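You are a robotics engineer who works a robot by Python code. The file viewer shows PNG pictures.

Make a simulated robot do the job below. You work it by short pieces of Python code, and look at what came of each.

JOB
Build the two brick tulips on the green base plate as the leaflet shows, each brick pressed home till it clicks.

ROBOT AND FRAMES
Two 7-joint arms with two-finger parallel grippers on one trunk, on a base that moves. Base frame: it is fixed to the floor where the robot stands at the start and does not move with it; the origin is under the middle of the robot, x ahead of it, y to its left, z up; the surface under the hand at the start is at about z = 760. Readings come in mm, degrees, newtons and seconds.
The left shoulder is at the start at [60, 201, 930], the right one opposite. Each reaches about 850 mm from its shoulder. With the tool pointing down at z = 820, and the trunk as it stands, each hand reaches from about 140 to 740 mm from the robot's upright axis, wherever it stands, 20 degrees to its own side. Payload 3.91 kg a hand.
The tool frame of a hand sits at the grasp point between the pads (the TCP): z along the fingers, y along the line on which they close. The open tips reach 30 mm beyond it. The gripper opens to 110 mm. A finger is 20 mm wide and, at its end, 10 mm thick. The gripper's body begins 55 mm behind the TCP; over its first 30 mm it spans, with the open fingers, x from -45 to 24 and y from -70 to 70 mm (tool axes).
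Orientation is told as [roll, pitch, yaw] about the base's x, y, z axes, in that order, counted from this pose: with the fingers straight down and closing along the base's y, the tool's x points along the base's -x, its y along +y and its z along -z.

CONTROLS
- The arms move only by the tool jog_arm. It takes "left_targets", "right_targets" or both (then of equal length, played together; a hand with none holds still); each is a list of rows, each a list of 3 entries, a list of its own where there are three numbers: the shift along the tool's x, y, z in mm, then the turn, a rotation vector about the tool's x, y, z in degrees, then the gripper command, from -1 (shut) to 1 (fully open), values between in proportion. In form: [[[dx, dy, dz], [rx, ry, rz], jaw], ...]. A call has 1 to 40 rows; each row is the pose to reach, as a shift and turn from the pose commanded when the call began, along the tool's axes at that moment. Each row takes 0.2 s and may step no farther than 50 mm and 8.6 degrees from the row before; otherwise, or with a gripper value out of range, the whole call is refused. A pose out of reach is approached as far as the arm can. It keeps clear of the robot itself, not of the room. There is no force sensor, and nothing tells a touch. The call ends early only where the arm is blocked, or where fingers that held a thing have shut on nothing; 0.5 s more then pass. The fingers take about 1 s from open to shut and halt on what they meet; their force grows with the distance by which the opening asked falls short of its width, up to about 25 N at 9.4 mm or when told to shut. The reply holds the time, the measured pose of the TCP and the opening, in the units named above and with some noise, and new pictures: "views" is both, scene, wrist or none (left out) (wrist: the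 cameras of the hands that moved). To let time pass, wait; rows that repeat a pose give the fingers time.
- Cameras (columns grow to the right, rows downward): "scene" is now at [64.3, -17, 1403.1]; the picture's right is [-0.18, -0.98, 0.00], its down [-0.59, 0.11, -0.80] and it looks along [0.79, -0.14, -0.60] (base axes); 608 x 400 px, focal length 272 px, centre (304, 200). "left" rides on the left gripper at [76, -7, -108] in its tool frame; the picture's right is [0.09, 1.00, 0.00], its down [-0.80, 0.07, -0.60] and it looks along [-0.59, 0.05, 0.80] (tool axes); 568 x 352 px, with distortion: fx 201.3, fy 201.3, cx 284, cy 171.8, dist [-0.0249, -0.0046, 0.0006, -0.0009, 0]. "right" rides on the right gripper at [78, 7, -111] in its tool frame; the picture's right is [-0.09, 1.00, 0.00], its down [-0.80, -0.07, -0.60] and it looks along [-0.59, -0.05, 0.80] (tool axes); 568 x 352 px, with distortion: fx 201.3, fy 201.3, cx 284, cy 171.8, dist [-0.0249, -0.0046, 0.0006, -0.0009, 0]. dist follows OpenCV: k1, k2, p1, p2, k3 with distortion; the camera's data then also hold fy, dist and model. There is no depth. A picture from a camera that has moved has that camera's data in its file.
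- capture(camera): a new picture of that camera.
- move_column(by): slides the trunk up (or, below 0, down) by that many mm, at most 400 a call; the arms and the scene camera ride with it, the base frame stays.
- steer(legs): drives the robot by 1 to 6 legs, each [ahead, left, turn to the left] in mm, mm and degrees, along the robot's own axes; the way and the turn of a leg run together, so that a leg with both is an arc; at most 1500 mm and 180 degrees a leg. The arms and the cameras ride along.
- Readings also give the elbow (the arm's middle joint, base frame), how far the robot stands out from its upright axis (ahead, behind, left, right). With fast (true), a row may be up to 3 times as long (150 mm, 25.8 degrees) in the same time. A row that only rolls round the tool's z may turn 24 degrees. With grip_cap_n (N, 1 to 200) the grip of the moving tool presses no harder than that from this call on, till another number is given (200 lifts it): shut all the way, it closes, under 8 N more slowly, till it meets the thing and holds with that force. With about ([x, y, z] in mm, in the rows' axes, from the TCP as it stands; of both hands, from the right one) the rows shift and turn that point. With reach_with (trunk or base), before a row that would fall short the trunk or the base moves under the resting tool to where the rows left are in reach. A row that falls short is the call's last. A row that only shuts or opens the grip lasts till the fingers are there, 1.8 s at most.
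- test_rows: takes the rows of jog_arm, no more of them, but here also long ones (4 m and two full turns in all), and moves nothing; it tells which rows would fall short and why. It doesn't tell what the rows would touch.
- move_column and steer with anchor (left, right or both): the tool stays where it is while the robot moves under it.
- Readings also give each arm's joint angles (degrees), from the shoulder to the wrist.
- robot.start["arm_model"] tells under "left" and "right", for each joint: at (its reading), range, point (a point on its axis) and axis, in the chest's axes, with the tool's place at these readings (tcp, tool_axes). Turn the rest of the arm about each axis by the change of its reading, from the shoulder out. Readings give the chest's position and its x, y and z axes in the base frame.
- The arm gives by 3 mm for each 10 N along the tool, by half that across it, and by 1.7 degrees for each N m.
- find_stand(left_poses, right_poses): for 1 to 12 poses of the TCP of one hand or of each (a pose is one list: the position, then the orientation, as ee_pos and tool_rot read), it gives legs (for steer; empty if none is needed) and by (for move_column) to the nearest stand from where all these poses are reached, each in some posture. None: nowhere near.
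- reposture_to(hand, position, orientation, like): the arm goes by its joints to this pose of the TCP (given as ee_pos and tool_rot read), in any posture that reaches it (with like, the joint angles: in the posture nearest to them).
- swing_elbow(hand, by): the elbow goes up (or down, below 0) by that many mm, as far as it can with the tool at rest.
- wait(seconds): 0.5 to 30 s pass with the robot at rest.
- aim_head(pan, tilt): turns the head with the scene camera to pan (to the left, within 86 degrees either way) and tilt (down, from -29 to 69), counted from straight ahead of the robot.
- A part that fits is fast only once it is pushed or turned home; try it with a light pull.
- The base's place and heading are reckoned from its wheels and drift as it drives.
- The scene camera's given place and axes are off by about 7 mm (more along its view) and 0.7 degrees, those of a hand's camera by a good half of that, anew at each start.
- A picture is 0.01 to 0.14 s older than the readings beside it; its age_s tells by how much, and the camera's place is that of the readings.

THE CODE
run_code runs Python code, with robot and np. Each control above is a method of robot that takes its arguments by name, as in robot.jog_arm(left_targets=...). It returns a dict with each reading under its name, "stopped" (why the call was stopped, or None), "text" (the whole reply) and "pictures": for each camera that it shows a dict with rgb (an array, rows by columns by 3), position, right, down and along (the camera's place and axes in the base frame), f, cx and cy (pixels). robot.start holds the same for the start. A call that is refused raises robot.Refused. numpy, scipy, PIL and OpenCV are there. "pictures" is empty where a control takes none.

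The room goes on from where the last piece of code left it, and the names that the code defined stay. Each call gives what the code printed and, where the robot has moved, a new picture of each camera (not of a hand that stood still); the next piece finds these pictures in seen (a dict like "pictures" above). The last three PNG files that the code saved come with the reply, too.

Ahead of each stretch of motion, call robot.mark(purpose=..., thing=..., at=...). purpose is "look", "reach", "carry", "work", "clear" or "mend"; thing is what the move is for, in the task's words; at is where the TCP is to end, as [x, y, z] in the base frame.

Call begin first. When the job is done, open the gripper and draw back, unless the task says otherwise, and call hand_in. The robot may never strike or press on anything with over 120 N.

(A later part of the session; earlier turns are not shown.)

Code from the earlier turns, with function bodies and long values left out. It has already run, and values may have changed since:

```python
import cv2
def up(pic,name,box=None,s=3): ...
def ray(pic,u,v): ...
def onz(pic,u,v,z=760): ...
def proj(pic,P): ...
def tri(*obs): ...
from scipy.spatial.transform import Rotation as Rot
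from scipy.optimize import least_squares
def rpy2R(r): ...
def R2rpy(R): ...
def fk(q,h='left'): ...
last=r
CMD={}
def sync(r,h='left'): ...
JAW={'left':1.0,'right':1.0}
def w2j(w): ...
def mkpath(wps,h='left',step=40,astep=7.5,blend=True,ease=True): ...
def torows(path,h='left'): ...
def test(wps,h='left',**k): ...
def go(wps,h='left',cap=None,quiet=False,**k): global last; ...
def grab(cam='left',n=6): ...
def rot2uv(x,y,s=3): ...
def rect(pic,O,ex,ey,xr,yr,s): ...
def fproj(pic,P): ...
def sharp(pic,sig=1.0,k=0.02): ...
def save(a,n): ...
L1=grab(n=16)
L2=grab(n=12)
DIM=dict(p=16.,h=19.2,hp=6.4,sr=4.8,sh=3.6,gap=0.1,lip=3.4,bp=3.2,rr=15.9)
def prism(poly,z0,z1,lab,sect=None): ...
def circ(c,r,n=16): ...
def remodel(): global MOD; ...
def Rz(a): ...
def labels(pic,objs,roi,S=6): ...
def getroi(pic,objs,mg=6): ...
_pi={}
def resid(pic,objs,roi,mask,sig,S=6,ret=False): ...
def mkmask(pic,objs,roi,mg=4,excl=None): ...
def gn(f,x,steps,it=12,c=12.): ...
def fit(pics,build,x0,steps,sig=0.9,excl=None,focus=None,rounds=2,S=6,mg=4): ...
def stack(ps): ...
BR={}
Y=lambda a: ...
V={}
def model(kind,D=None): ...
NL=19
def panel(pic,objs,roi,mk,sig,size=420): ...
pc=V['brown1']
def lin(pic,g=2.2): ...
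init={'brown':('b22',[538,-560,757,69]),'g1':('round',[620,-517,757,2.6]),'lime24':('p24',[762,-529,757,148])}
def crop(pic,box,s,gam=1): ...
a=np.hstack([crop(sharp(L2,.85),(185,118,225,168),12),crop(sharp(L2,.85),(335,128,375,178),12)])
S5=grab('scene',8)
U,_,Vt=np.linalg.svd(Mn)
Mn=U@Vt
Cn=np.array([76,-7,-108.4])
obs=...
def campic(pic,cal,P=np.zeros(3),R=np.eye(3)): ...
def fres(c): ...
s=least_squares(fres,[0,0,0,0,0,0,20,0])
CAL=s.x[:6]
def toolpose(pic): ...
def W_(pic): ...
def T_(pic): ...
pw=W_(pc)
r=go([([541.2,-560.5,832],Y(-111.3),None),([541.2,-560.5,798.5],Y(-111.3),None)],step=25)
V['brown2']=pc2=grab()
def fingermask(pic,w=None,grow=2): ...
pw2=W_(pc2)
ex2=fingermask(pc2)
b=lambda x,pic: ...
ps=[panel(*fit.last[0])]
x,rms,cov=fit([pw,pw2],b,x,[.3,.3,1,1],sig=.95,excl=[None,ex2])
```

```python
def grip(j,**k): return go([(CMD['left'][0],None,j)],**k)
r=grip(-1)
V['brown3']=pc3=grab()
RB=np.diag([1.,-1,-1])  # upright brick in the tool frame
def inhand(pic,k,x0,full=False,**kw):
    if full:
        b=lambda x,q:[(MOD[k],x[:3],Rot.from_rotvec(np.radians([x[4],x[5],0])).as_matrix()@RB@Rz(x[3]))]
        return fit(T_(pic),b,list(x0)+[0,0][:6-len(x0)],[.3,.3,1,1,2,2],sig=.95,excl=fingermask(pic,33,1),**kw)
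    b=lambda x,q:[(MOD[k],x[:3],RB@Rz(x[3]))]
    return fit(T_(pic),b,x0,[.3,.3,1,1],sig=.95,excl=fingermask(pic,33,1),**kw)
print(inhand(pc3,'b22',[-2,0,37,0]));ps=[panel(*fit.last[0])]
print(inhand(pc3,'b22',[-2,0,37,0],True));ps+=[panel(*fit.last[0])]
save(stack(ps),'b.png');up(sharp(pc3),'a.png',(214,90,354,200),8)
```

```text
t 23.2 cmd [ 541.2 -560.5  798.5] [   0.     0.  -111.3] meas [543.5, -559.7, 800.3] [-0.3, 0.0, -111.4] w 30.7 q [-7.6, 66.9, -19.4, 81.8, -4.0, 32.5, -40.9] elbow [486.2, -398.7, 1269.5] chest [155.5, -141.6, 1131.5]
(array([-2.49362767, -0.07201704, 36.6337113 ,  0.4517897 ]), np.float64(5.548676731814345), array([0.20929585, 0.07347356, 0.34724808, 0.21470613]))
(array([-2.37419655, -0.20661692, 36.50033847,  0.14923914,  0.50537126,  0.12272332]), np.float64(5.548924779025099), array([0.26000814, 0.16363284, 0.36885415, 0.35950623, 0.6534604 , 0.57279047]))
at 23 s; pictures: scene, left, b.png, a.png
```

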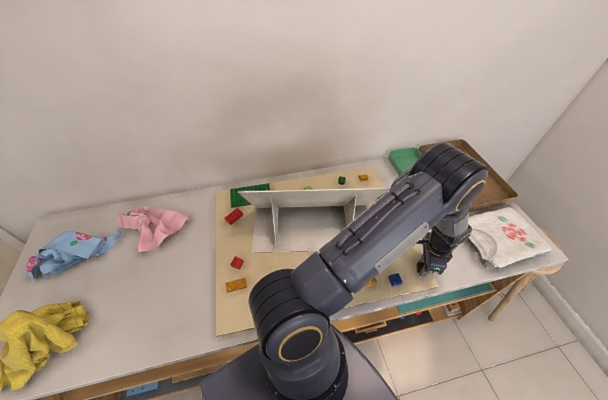

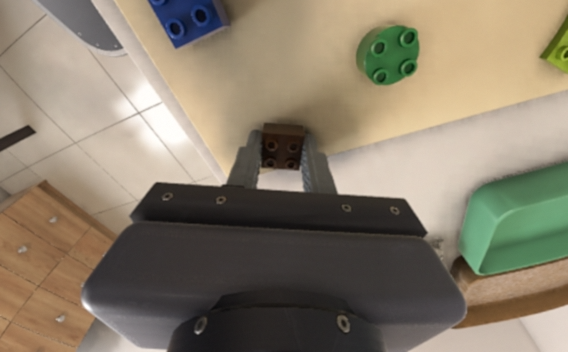

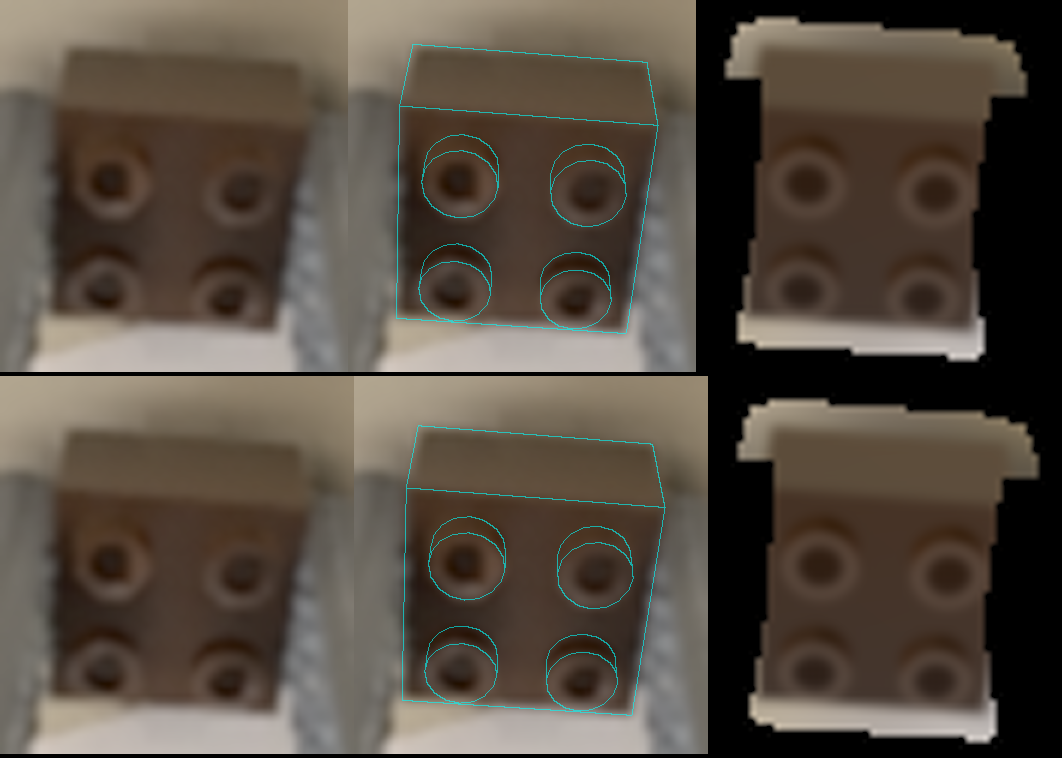

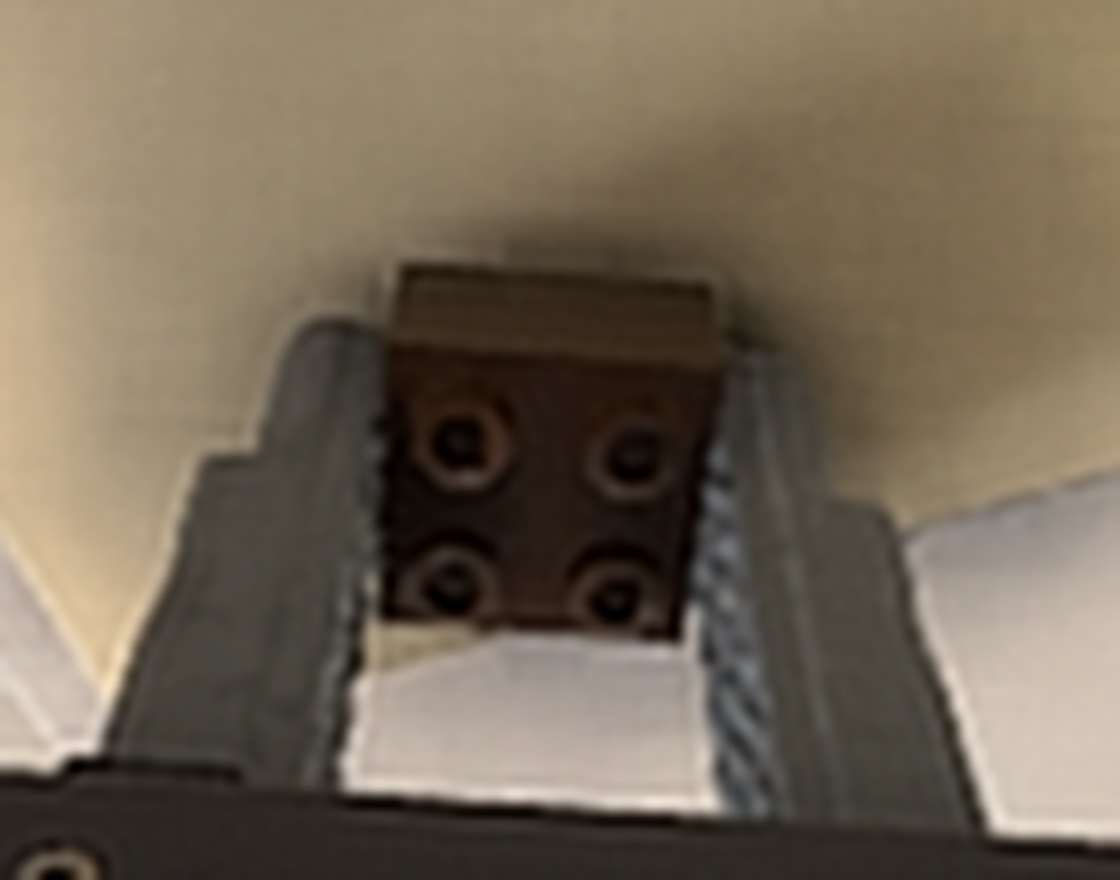

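```python
for n,(u,v) in dict(BL=(143,274),BR=(415,234),FL=(147,403),lime=(688,265),wallL=(0,257),wallM=(400,195),wallR=(1150,65)).items():
    print(n,onz(S5,210+u/7-.5,150+v/7-.5,{'lime':783}.get(n,764 if n[0]!='w' else 760)).round(1))
def smooth(wps,h='left',it=3,rmax=90):
    P,R=CMD[h];pts=[(P,R,JAW[h])]
    for w in wps:
        pts.append((np.array(w[0],float),pts[-1][1] if w[1] is None else w[1],pts[-1][2] if len(w)<3 or w[2] is None else w[2]))
    def mix(a,b,t): return (a[0]+(b[0]-a[0])*t,Rot.from_rotvec(Rot.from_matrix(b[1]@a[1].T).as_rotvec()*t).as_matrix()@a[1],a[2]+(b[2]-a[2])*t)
    out=[]
    for i in range(1,len(pts)-1):
        a,b,c=pts[i-1],pts[i],pts[i+1]
        A=mix(b,a,min(.5,rmax/max(1e-6,np.linalg.norm(a[0]-b[0]))));C=mix(b,c,min(.5,rmax/max(1e-6,np.linalg.norm(c[0]-b[0]))))
        for t in np.linspace(0,1,7): out.append(mix(mix(A,b,t),mix(b,C,t),t))
    return out+[pts[-1]]
TL=np.array([735,-25,1031.]);TRr=np.array([678,-445,1031.]);dn=np.array([128,-17,-269.]);bk=np.array([-40,5,-269.])
STP=np.array([TL+(TRr-TL)*a+dn*b for a in np.linspace(0,1,43) for b in np.linspace(0,1,28)]+[TL+(TRr-TL)*a+dn*.15+(bk-dn*.15)*b for a in (.22,.78) for b in np.linspace(0,1,25)])
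def boxd(X,lo,hi): return np.linalg.norm(np.maximum(0,np.maximum(np.array(lo)-X,X-np.array(hi))),axis=1).min()
def segd(X,a,b):
    t=np.clip((X-a)@(b-a)/((b-a)@(b-a)),0,1);return np.linalg.norm(X-a-t[:,None]*(b-a),axis=1).min()
def shoulder(): return np.array(last['chest position'])+np.array(last['chest axes']).T@np.array([58.6,201.4,0])
WALL=[1033.,np.radians(2.6)]
BOX=[((-18,-45,-55),(18,45,38)),((-45,-70,-125),(28,70,-55)),((20,-32,-150),(102,20,-90))]
def clear(P,R,sh=None):
    sh=shoulder() if sh is None else sh
    X=(STP-P)@R;dg=min(boxd(X,*b) for b in BOX)
    w=P-205*R[:,2];dg=min(dg,segd(STP,w,P-125*R[:,2])-46)
    D=np.linalg.norm(w-sh);e=(w-sh)/D;a=(338**2-312**2+D*D)/(2*D);hh=np.sqrt(max(0,338**2-a*a))
    u=np.array([0,0,1])-e*e[2];u/=np.linalg.norm(u);v=np.cross(e,u);da=1e9
    for s in (-.35,0,.35):
        el=sh+a*e+hh*(u*np.cos(s)+v*np.sin(s));da=min(da,segd(STP,el,w)-45,segd(STP,sh,el)-56)
    n=np.array([np.cos(WALL[1]),np.sin(WALL[1]),0])
    cs=np.array([[x,y,z] for lo,hi in BOX for x in (lo[0],hi[0]) for y in (lo[1],hi[1]) for z in (lo[2],hi[2])])@R.T+P
    return dg,da,WALL[0]-max((cs@n).max(),w@n+46),D
def check(wps,dotest=True,**k):
    path=mkpath(wps,**k);c=np.array([clear(p_,R) for p_,R,_ in path])
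    print('rows',len(path),'min clearance hand/arm/wall',c[:,:3].min(0).round(),'at',c[:,:3].argmin(0),'reach',c[:,3].min().round(),c[:,3].max().round())
    ok=True
    if dotest:
        r=robot.test_rows(left_targets=torows(path)[:40]);print(r['text']);ok='every row is in reach' in r['text']
    return ok and c[:,:3].min()>12
wps=smooth([([545,-558,900],None),([590,-490,1125],Y(-105)),([830,-170,1125],Y(-92)),([925,15,980],Y(-88)),([928,18,860],Y(-88))])
check(wps,step=46)
```

```text
BL [1010.7   49.3  764. ]
BR [1016.7 -109.6  764. ]
FL [912.9  46.2 764. ]
lime [ 948.2 -261.9  783. ]
wallL [1042.2  133.6  760. ]
wallM [1054.7 -103.2  760. ]
wallR [1092.6 -590.5  760. ]
rows 25 min clearance hand/arm/wall [52. 91. 35.] at [ 7 24 24] reach 450.0 584.0
every row is in reach
at 23 s; pictures: scene
```

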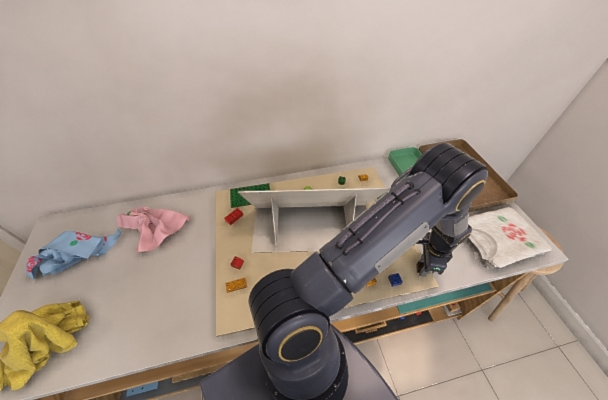

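```python
wps=smooth([([545,-558,900],None),([590,-490,1120],Y(-105)),([830,-170,1120],Y(-92)),([928,15,980],Y(-88)),([933,18,850],Y(-88))])
robot.mark(purpose='carry',thing='brown 2x2 brick',at=[936,20,806])
r=go(wps,step=46)
V['h1']=h1=grab()
up(sharp(h1),'a.png',(0,0,568,220),3)
```

```text
t 29.2 cmd [933.  18. 850.] [  0.   0. -88.] meas [933.5, 19.8, 850.0] [-0.1, 0.0, -87.9] w 30.7 q [67.6, 56.8, -33.5, 49.8, 29.1, 59.6, -114.0] elbow [691.8, -97.8, 1214.5] chest [156.4, -140.3, 1130.7]
at 29 s; pictures: scene, left, a.png
```

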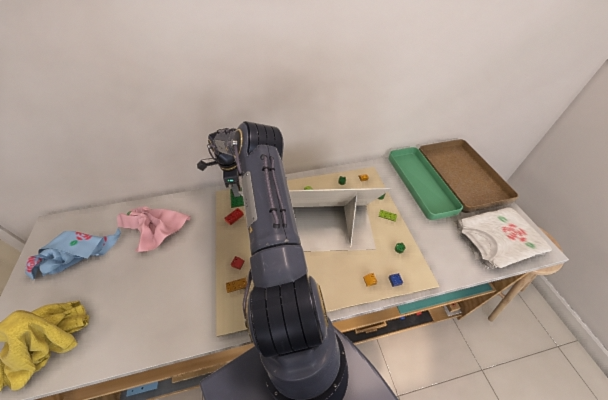

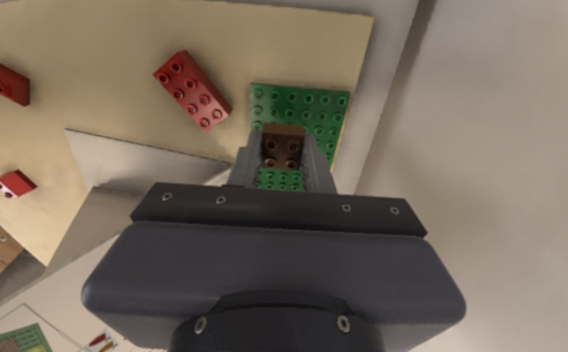

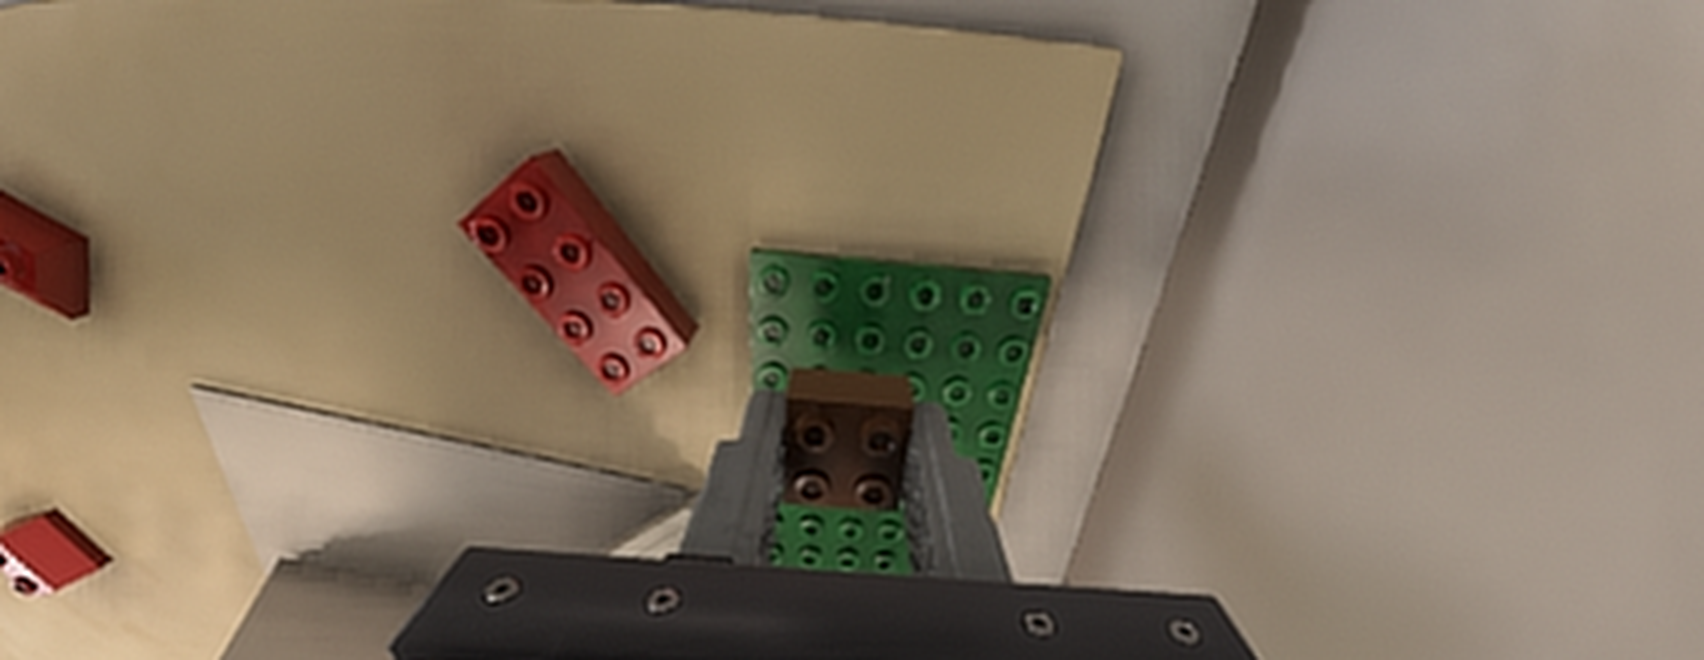

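```python
def heldmask(pic,k,x,grow=2,w=33):
    R=RB@Rz(x[3]) if len(x)<6 else Rot.from_rotvec(np.radians([x[4],x[5],0])).as_matrix()@RB@Rz(x[3])
    m=(labels(T_(pic),[(MOD[k],np.array(x[:3]),R)],(0,0,568,352),1)>0).astype(np.uint8)
    return (cv2.dilate(m,np.ones((2*grow+1,2*grow+1),np.uint8))>0)|fingermask(pic,w-2,grow)
xh,rms,cov=inhand(h1,'b22',[-2.5,0,36.6,0]);print(xh.round(2),rms);ps=[panel(*fit.last[0])]
hw=W_(h1);em=heldmask(h1,'b22',xh)
A=onz(hw,752/3-.5,249/3-.5,766);B=onz(hw,1050/3-.5,276/3-.5,766);print(A,B,np.linalg.norm(A-B))
for uv in [(1256,0),(1066,580),(1312,0),(1250,140),(1121,48),(193,383),(690,488)]: print(uv,onz(hw,uv[0]/3-.5,uv[1]/3-.5,761).round())
an=np.degrees(np.arctan2(*(B-A)[1::-1]));c=(A+B)/2+Rz(an)@[0,-80,0]
b=lambda x,pic:[(MOD['base'],x[:3],Rz(x[3]))]
x,rms,cov=fit(hw,b,[c[0],c[1],763,an],[.3,.3,1,.5],sig=.95,excl=em);print(x.round(2),rms,cov.round(2));ps.append(panel(*fit.last[0],size=600))
keys=['bp','sh','sr','hr','gap']
b2=lambda x,pic:[(model('base',{**DIM,**dict(zip(keys,x[6:]))}),x[:3],Rot.from_rotvec(np.radians([x[4],x[5],0])).as_matrix()@Rz(x[3]))]
x2,rms,cov=fit(hw,b2,[*x,0,0]+[DIM[q] for q in keys],[.3,.3,1,.5,.7,.7,.5,.5,.3,.3,.3],sig=.95,excl=em,rounds=1);print(keys,x2.round(2),rms,cov.round(2))
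b3=lambda x,pic:[(MOD['b24'],x[:3],Rz(x[3]))]
c=onz(hw,192,90,775)
x3,rms,cov=fit(hw,b3,[c[0],c[1],763,41],[.3,.3,1,.5],sig=.95,excl=em);print(x3.round(2),rms,cov.round(2));ps.append(panel(*fit.last[0],size=600))
BR['red24']=('b24',x3[[0,1,3]])
save(stack(ps),'b.png')
```

```text
[-1.67 -0.04 34.87 -0.04] 8.06774835890264
[898.7182933  49.9900163 766.       ] [995.04925887  53.98220231 766.        ] 96.41365296101223
(1256, 0) [1030.  131.  761.]
(1066, 580) [1047.  -78.  761.]
(1312, 0) [1046.  134.  761.]
(1250, 140) [1044.   99.  761.]
(1121, 48) [998. 115. 761.]
(193, 383) [685. -23. 761.]
(690, 488) [875. -48. 761.]
[953.88 -31.15 754.94   2.43] 11.027115828340817 [0.23 0.26 0.65 0.17]
['bp', 'sh', 'sr', 'hr', 'gap'] [951.82 -29.28 769.94   3.5    1.19  -7.11 -17.61  15.59   3.37   2.81   2.68] 10.398951133035935 [0.23 0.28 1.01 0.2  0.58 0.63 1.16 1.04 0.24 0.43 0.24]
[848.65  36.07 763.99  38.31] 12.612390482406752 [0.24 0.15 0.56 0.19]
at 29 s; pictures: b.png
```

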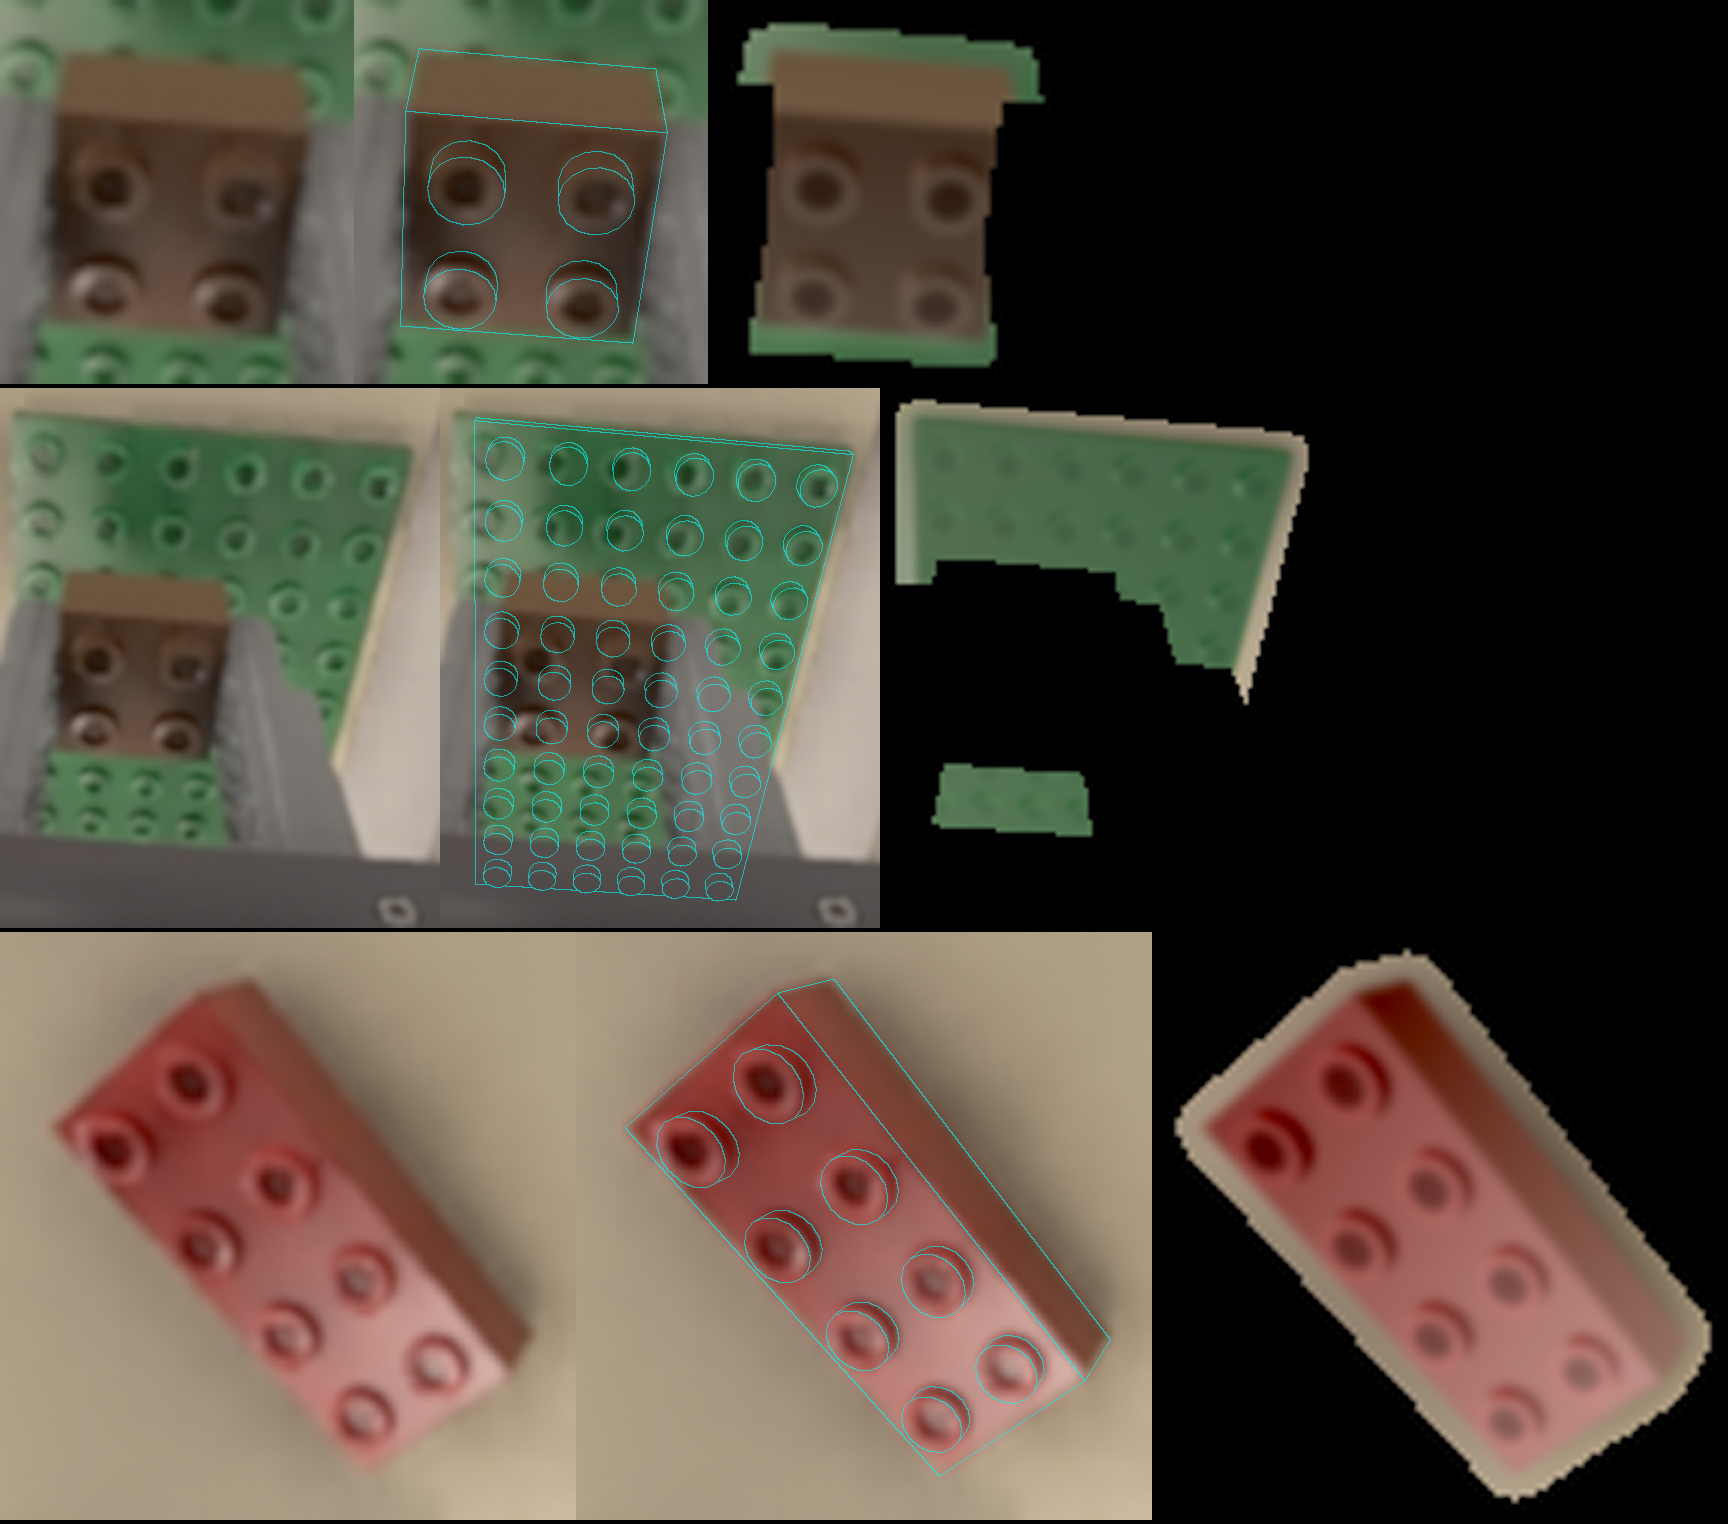

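```python
HP=2.0
def resid(pic,objs,roi,mask,sig,S=6,ret=False):
    x0,y0,x1,y1=roi;h,w=y1-y0,x1-x0
    im=labels(pic,objs,roi,S);n=1+NL*len(objs)
    if (h,w,S) not in _pi: _pi[(h,w,S)]=((np.arange(h*S)//S)[:,None]*w+(np.arange(w*S)//S)[None]).ravel()
    A=np.bincount(_pi[(h,w,S)]*n+im.ravel(),minlength=h*w*n).reshape(h*w,n)
    use=A.sum(0)>0;use[0]=True
    A=(A[:,use].astype(np.float32)/S/S).reshape(h,w,-1)
    A=cv2.GaussianBlur(A,(0,0),sig,borderType=cv2.BORDER_REPLICATE).reshape(h,w,-1)
    Y_,X=np.mgrid[-1:1:h*1j,-1:1:w*1j].astype(np.float32)
    ids=np.where(use)[0];big=(ids==0)|np.isin((ids-1)%NL,[0,9,18])
    bg=A[...,0];ao=cv2.GaussianBlur(1-bg,(0,0),4,borderType=cv2.BORDER_REPLICATE)
    A=np.dstack([A,A[...,big]*X[...,None],A[...,big]*Y_[...,None],(1-bg)*X,(1-bg)*Y_,bg*ao])
    I=np.asarray(pic['rgb'],np.float32)[y0:y1,x0:x1]
    m=mask.astype(np.float32);den=cv2.GaussianBlur(m,(0,0),HP,borderType=cv2.BORDER_CONSTANT)[mask][:,None]
    hp=lambda Z:(Z[mask]-cv2.GaussianBlur(Z*m[...,None],(0,0),HP,borderType=cv2.BORDER_CONSTANT)[mask]/den).astype(float)
    Am=hp(A);Im=hp(I)
    c=np.linalg.solve(Am.T@Am+0.03*np.eye(Am.shape[1]),Am.T@Im)
    r=Am@c-Im
    if ret:
        M=I.astype(float).copy();M[mask]+=r;return M,I
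    return r.ravel()
_gn=gn
def gn(f,x,steps,it=14,c=5.): return _gn(f,x,steps,it,c)
c=(A+B)/2+Rz(an)@[0,-80,0];ps=[]
x,rms,cov=fit(hw,b,[c[0],c[1],763,an],[.3,.3,1,.5],sig=.95,excl=em);print(x.round(2),rms,cov.round(2));ps.append(panel(*fit.last[0],size=700))
x2,rms,cov=fit(hw,b2,[*x,0,0]+[DIM[q] for q in keys],[.3,.3,1,.5,.7,.7,.5,.5,.3,.3,.3],sig=.95,excl=em,rounds=1);print(keys,x2.round(2),rms,cov.round(2))
x3,rms,cov=fit(hw,b3,x3,[.3,.3,1,.5],sig=.95,excl=em);print(x3.round(2),rms,cov.round(2));ps.append(panel(*fit.last[0],size=600))
k3=['h','sh','sr','hr','gap']
b4=lambda x,pic:[(model('b24',{**DIM,**dict(zip(k3,x[4:]))}),x[:3],Rz(x[3]))]
x4,rms,cov=fit(hw,b4,[*x3]+[DIM[q] for q in k3],[.3,.3,1,.5,.5,.5,.3,.3,.3],sig=.95,excl=em,rounds=1);print(k3,x4.round(2),rms,cov.round(2))
for q in (pc3,h1): print(inhand(q,'b22',[-2.5,0,36.6,0]))
b5=lambda x,pic:[(model('b22',{**DIM,**dict(zip(k3,x[4:]))}),x[:3],Rz(x[3]))]
for q,e in ((pw,None),(pw2,ex2)):
    x5,rms,cov=fit(q,b5,[541,-560.5,763,69]+[DIM[q] for q in k3],[.3,.3,1,.5,.5,.5,.3,.3,.3],sig=.95,excl=e,rounds=1);print(k3,x5.round(2),rms,cov.round(2))
    x5,rms,cov=fit(q,lambda x,pic:[(MOD['round'],x[:3],Rz(x[3]))],[624.5,-516.4,763,2.4],[.3,.3,1,1],sig=.95,excl=e);print(x5.round(2),rms,cov.round(2))
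save(stack(ps),'b.png')
```

```text
[949.62 -27.45 767.97   2.39] 3.7812130411163793 [0.06 0.08 0.2  0.05]
['bp', 'sh', 'sr', 'hr', 'gap'] [949.48 -26.66 766.46   2.44   0.92   0.47   6.17   4.     4.78   2.61   0.78] 3.6260665534684793 [0.08 0.13 0.49 0.07 0.15 0.23 0.58 0.27 0.08 0.09 0.1 ]
[848.83  36.43 764.21  39.06] 4.296441625802776 [0.09 0.07 0.23 0.08]
['h', 'sh', 'sr', 'hr', 'gap'] [849.23  36.78 764.42  38.87  19.68   5.03   4.63   2.83   0.5 ] 4.059805160341405 [0.11 0.09 0.4  0.08 0.33 0.14 0.04 0.06 0.06]
(array([-2.82397579, -0.01426411, 37.25333533, -0.00303408]), np.float64(2.8351269167882873), array([0.14413793, 0.04473822, 0.26893277, 0.16054144]))
(array([-2.43718606, -0.07572458, 36.35800953,  0.04074097]), np.float64(3.7352490120603465), array([0.23074498, 0.06208471, 0.46500914, 0.26499938]))
['h', 'sh', 'sr', 'hr', 'gap'] [ 541.41 -560.17  761.62   68.92   19.04    5.22    4.03    3.06    0.38] 2.8209389357571784 [0.13 0.23 0.61 0.21 0.43 0.3  0.21 0.22 0.09]
[ 624.17 -516.27  761.34    2.76] 3.7169871288435865 [0.13 0.07 0.49 0.24]
['h', 'sh', 'sr', 'hr', 'gap'] [ 541.4  -560.3   763.66   69.5    19.85    4.34    4.51    2.84    0.36] 3.1384656785274774 [0.06 0.17 0.35 0.14 0.39 0.14 0.1  0.09 0.06]
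[ 624.09 -516.33  764.74    2.49] 4.2462908574877565 [0.07 0.04 0.2  0.11]
at 29 s; pictures: b.png
```

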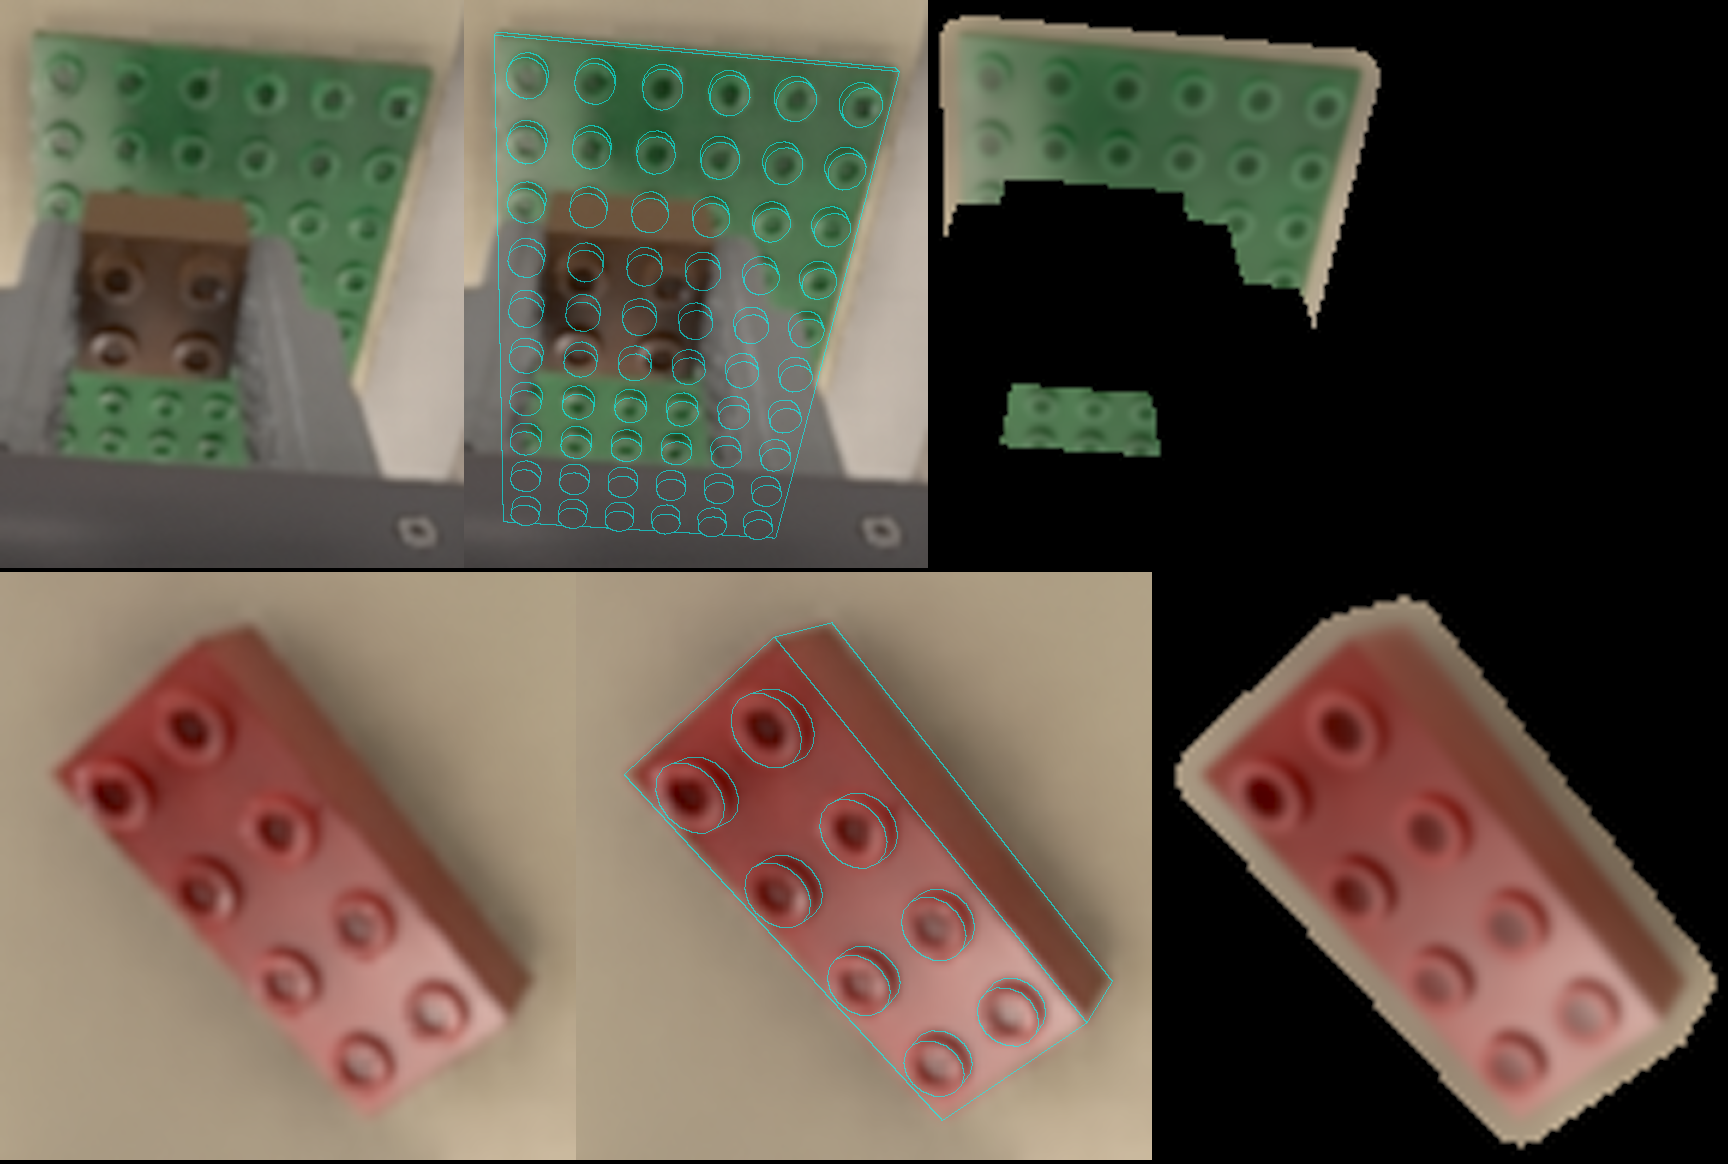

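```python
DIM.update(sr=4.65,sh=4.5,hr=2.8,gap=0.45,rr=15.55,bp=6.0,hp=6.0);remodel()
def jointfit(items,x0,steps,prior=None):
    # items: list of (fn(x)->(pic,objs), excl)
    sets=[]
    for fn,e in items:
        q,ob=fn(np.array(x0,float));roi=getroi(q,ob,7);sets.append((fn,roi,mkmask(q,ob,roi,4,e)))
    def f(x):
        r=[resid(*fn(x),roi,mk,.95) for fn,roi,mk in sets]
        if prior: r.append(np.repeat(prior(x),50))
        return np.concatenate(r)
    return gn(f,x0,steps)
def cp(pic,f,rot):
    q=campic(pic,np.r_[CAL[:3],rot],*toolpose(pic));q['f']=q['fy']=f;return q
for f_ in (190,195,201.3,207):
    dz=(201.3-f_)/201.3*170
    q=cp(h1,f_,CAL[3:]);sh_=q['along']*(f_-201.3)/201.3*195
    bb=lambda x,pic:[(MOD['base'],x[:3],Rot.from_rotvec(np.radians([x[4],x[5],0])).as_matrix()@Rz(x[3]))]
    x,rms,cov=fit(q,bb,[*(np.array([949.6,-27.3,765.5])+sh_),2.4,0,0],[.3,.3,1,.5,.7,.7],sig=.95,excl=em)
    bb=lambda x,pic:[(MOD['b24'],x[:3],Rot.from_rotvec(np.radians([x[4],x[5],0])).as_matrix()@Rz(x[3]))]
    x3,rms3,cov=fit(q,bb,[*(np.array([849,36.6,765])+sh_*.9),39,0,0],[.3,.3,1,.5,1,1],sig=.95,excl=em)
    print(f_,x.round(2),round(rms,3),x3.round(2),round(rms3,3))
    o=[]
    for pic,e in ((pc,None),(pc2,ex2)):
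        q=cp(pic,f_,CAL[3:])
        for k,x0 in (('b22',[541.4,-560.3,764,69]),('round',[624.1,-516.3,764,2.5])):
            x0=np.array(x0);x0[:3]+=q['along']*(f_-201.3)/201.3*((x0[:3]-q['position'])@q['along'])
            o.append(fit(q,lambda x,pic:[(MOD[k],x[:3],Rz(x[3]))],x0,[.3,.3,1,1],sig=.95,excl=e)[0])
    print('   ',np.round(o,2).tolist())
```

```text
190 [948.9  -20.46 774.99   2.52   0.51   0.25] 3.629 [847.35  41.98 771.41  38.74  -0.42   1.09] 4.249
    [[543.3, -553.48, 770.71, 68.74], [625.4, -510.47, 770.98, 2.83], [543.11, -554.71, 772.27, 69.3], [625.22, -512.48, 770.19, 2.91]]
195 [949.14 -23.36 770.87   2.45   0.55   0.43] 3.62 [848.46  39.78 769.02  38.84  -0.13   0.3 ] 4.18
    [[542.6, -556.15, 767.56, 68.82], [624.57, -512.89, 767.91, 2.79], [542.4, -557.05, 768.98, 69.28], [624.42, -514.04, 768.4, 2.73]]
201.3 [949.49 -26.99 765.74   2.37   0.65   0.64] 3.642 [849.32  36.72 765.28  39.07  -0.22  -0.1 ] 4.127
    [[541.49, -559.98, 762.23, 68.92], [623.38, -515.85, 764.71, 2.61], [541.6, -559.75, 765.16, 69.38], [623.75, -516.13, 765.59, 2.53]]
207 [949.83 -30.28 761.14   2.34   0.73   0.7 ] 3.68 [850.12  33.97 762.02  39.23  -0.29  -0.42] 4.107
    [[540.45, -563.48, 757.14, 68.95], [622.35, -518.49, 761.71, 2.58], [540.89, -562.15, 761.77, 69.41], [622.81, -517.85, 763.67, 2.35]]
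at 29 s; pictures: none, as the robot has not moved
```

```python
ZT=765.3
PL=fit(hw,b,[949.5,-27.2,765.3,2.4],[.3,.3,1,.5],sig=.95,excl=em)[0];print(PL)
xs=[inhand(q,'b22',[-2.3,0,36,0])[0] for q in (pc3,h1)];print(xs)
XH=np.mean(xs,0)
def slot(a,b_,z,pl=None):
    pl=PL if pl is None else pl
    return pl[:3]+Rz(pl[3])@[a,b_,DIM['bp']+z]
def heldworld(pic,xh):
    P,R=toolpose(pic);Rb=R@(RB@Rz(xh[3]) if len(xh)<6 else Rot.from_rotvec(np.radians([xh[4],xh[5],0])).as_matrix()@RB@Rz(xh[3]))
    return P+R@xh[:3],np.degrees(np.arctan2(Rb[1,0],Rb[0,0])),Rb
def wrap(a,m=90): return (a+m/2)%m-m/2
hb,hy,_=heldworld(h1,XH);tg=slot(-16,48,0);print(hb,hy,tg)
d=tg+[0,0,9]-hb;dy=wrap(PL[3]-hy)
def nudge(d,dy=0,pre=None,**k):
    P,R=CMD['left'];w=[(P+np.array(d),Rz(dy)@R,None)]
    if pre: w=[(P+np.array(d)+[0,0,pre],Rz(dy)@R,None)]+w
    return go(w,**k)
r=nudge(d,dy,pre=15,step=18)
V['h2']=h2=grab()
def platefit(pic,e,extra=()):
    bb=lambda x,q:[(MOD['base'],x[:3],Rz(x[3]))]+[(MOD[k],slot(a,b_,z,x),Rz(x[3]+an)) for k,a,b_,z,an in extra]
    return fit(W_(pic),bb,PL,[.3,.3,1,.5],sig=.95,excl=e,S=4)
xh,rms,cov=inhand(h2,'b22',XH);print(xh,rms);ps=[panel(*fit.last[0])]
pl,rms,cov=platefit(h2,heldmask(h2,'b22',XH));print(pl,rms,cov);ps.append(panel(*fit.last[0],size=700))
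hb,hy,_=heldworld(h2,XH);print('need',slot(-16,48,0,pl)-hb,wrap(pl[3]-hy))
save(stack(ps),'b.png');up(sharp(h2),'a.png',(214,80,394,210),8)
```

```text
[949.70663843 -27.3264321  765.51384888   2.40012834]
[array([-1.39928869, -0.09955935, 34.80213888, -0.06494747]), array([-0.86097003, -0.18230043, 33.95729036,  0.03713494])]
[933.04499385  18.5719449  816.35093371] 92.03443271732374 [931.71053585  19.96141297 771.51384888]
t 30.0 cmd [931.7  19.4 814.2] [  0.    0.  -87.6] meas [931.7, 19.9, 816.4] [-0.2, 0.1, -87.6] w 30.7 q [68.9, 61.0, -32.3, 47.6, 29.6, 57.4, -113.3] elbow [694.2, -95.1, 1188.3] chest [156.5, -140.2, 1130.8]
[-1.13012936 -0.14092989 34.37971462 -0.01390626] 3.803362070639476
[948.83631921 -27.43379516 767.37383667   2.26336978] 3.6898214749552487 [0.06388394 0.07375325 0.16182609 0.05594957]
need [-1.01330274  1.17774407 -9.01470502] -0.11401576445001638
at 30 s; pictures: scene, left, b.png, a.png
```

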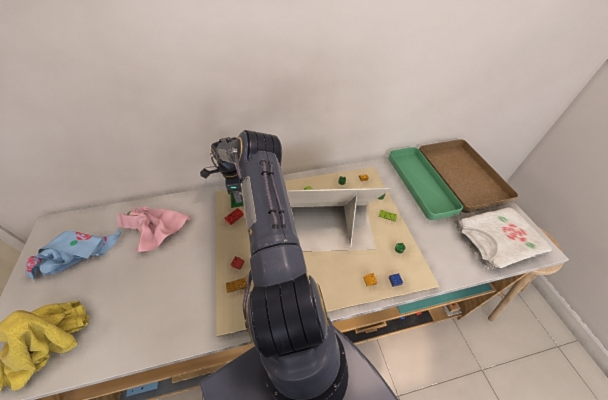

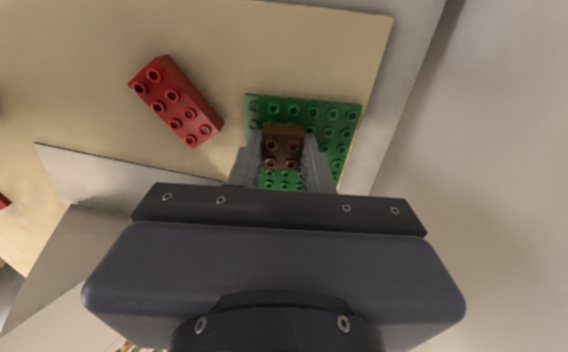

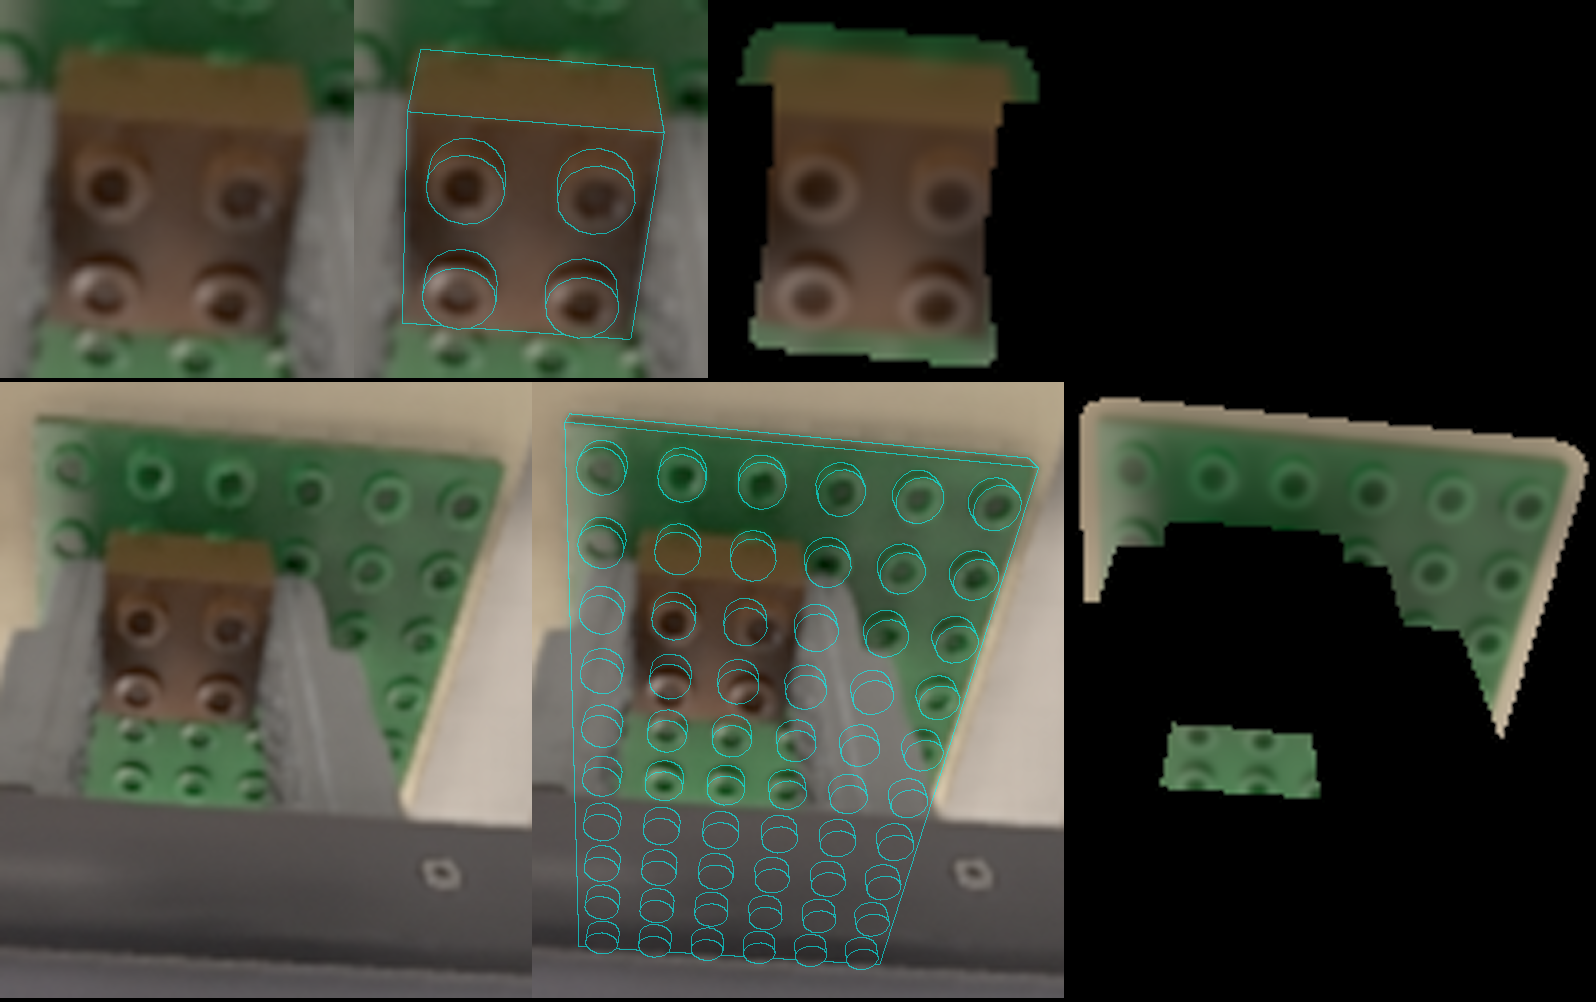

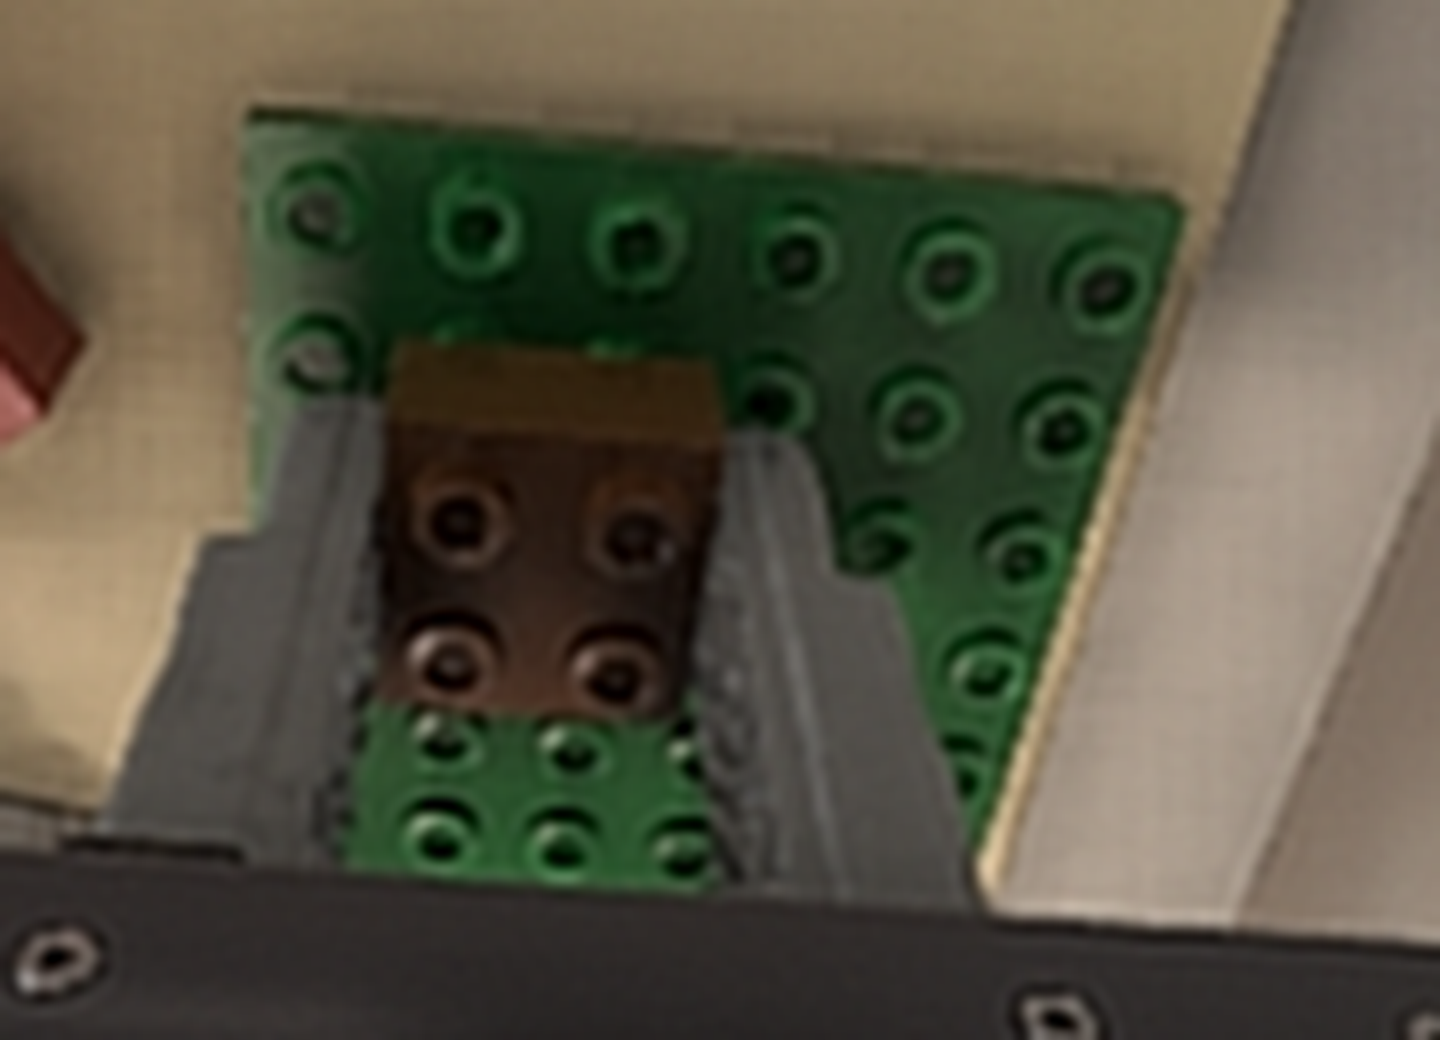

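```python
robot.mark(purpose='work',thing='brown 2x2 brick',at=[931,20,805])
P,R=CMD['left']
r=go([(P+[-.9,.8,-2],Rz(-.1)@R),(P+[-.9,.8,-10],None)],step=4,ease=False)
def look(k,xh,tgt,extra=(),show=True,w=33):
    pic=grab()
    x,rms,cov=inhand(pic,k,xh);print('inhand',x.round(2),round(rms,2));ps=[panel(*fit.last[0])]
    pl,rms,cov=platefit(pic,heldmask(pic,k,x,w=w),extra);print('plate',pl.round(2),round(rms,2));ps.append(panel(*fit.last[0],size=600))
    hb,hy,_=heldworld(pic,x);print('need',(slot(*tgt,pl)-hb).round(2),round(wrap(pl[3]-hy),2),'tool-cmd',(toolpose(pic)[0]-pic['cmd'][0]).round(2))
    if show: save(stack(ps),'b.png');up(sharp(pic),'a.png',(214,80,394,210),8)
    return pic
V['h3']=look('b22',XH,(-16,48,0))
```

```text
t 30.8 cmd [930.8  20.2 804.2] [  0.    0.  -87.7] meas [930.3, 19.9, 810.2] [-0.1, 0.2, -87.7] w 30.7 q [69.1, 61.5, -32.1, 47.8, 29.7, 56.5, -113.5] elbow [696.6, -92.4, 1184.9] chest [154.6, -139.6, 1130.9]
inhand [-1.13 -0.14 34.38 -0.01] 3.06
plate [949.38 -28.15 766.12   2.09] 2.93
need [ 1.52 -0.1  -3.89] -0.23 tool-cmd [-0.53  0.13  6.24]
at 31 s; pictures: scene, left, b.png, a.png
```

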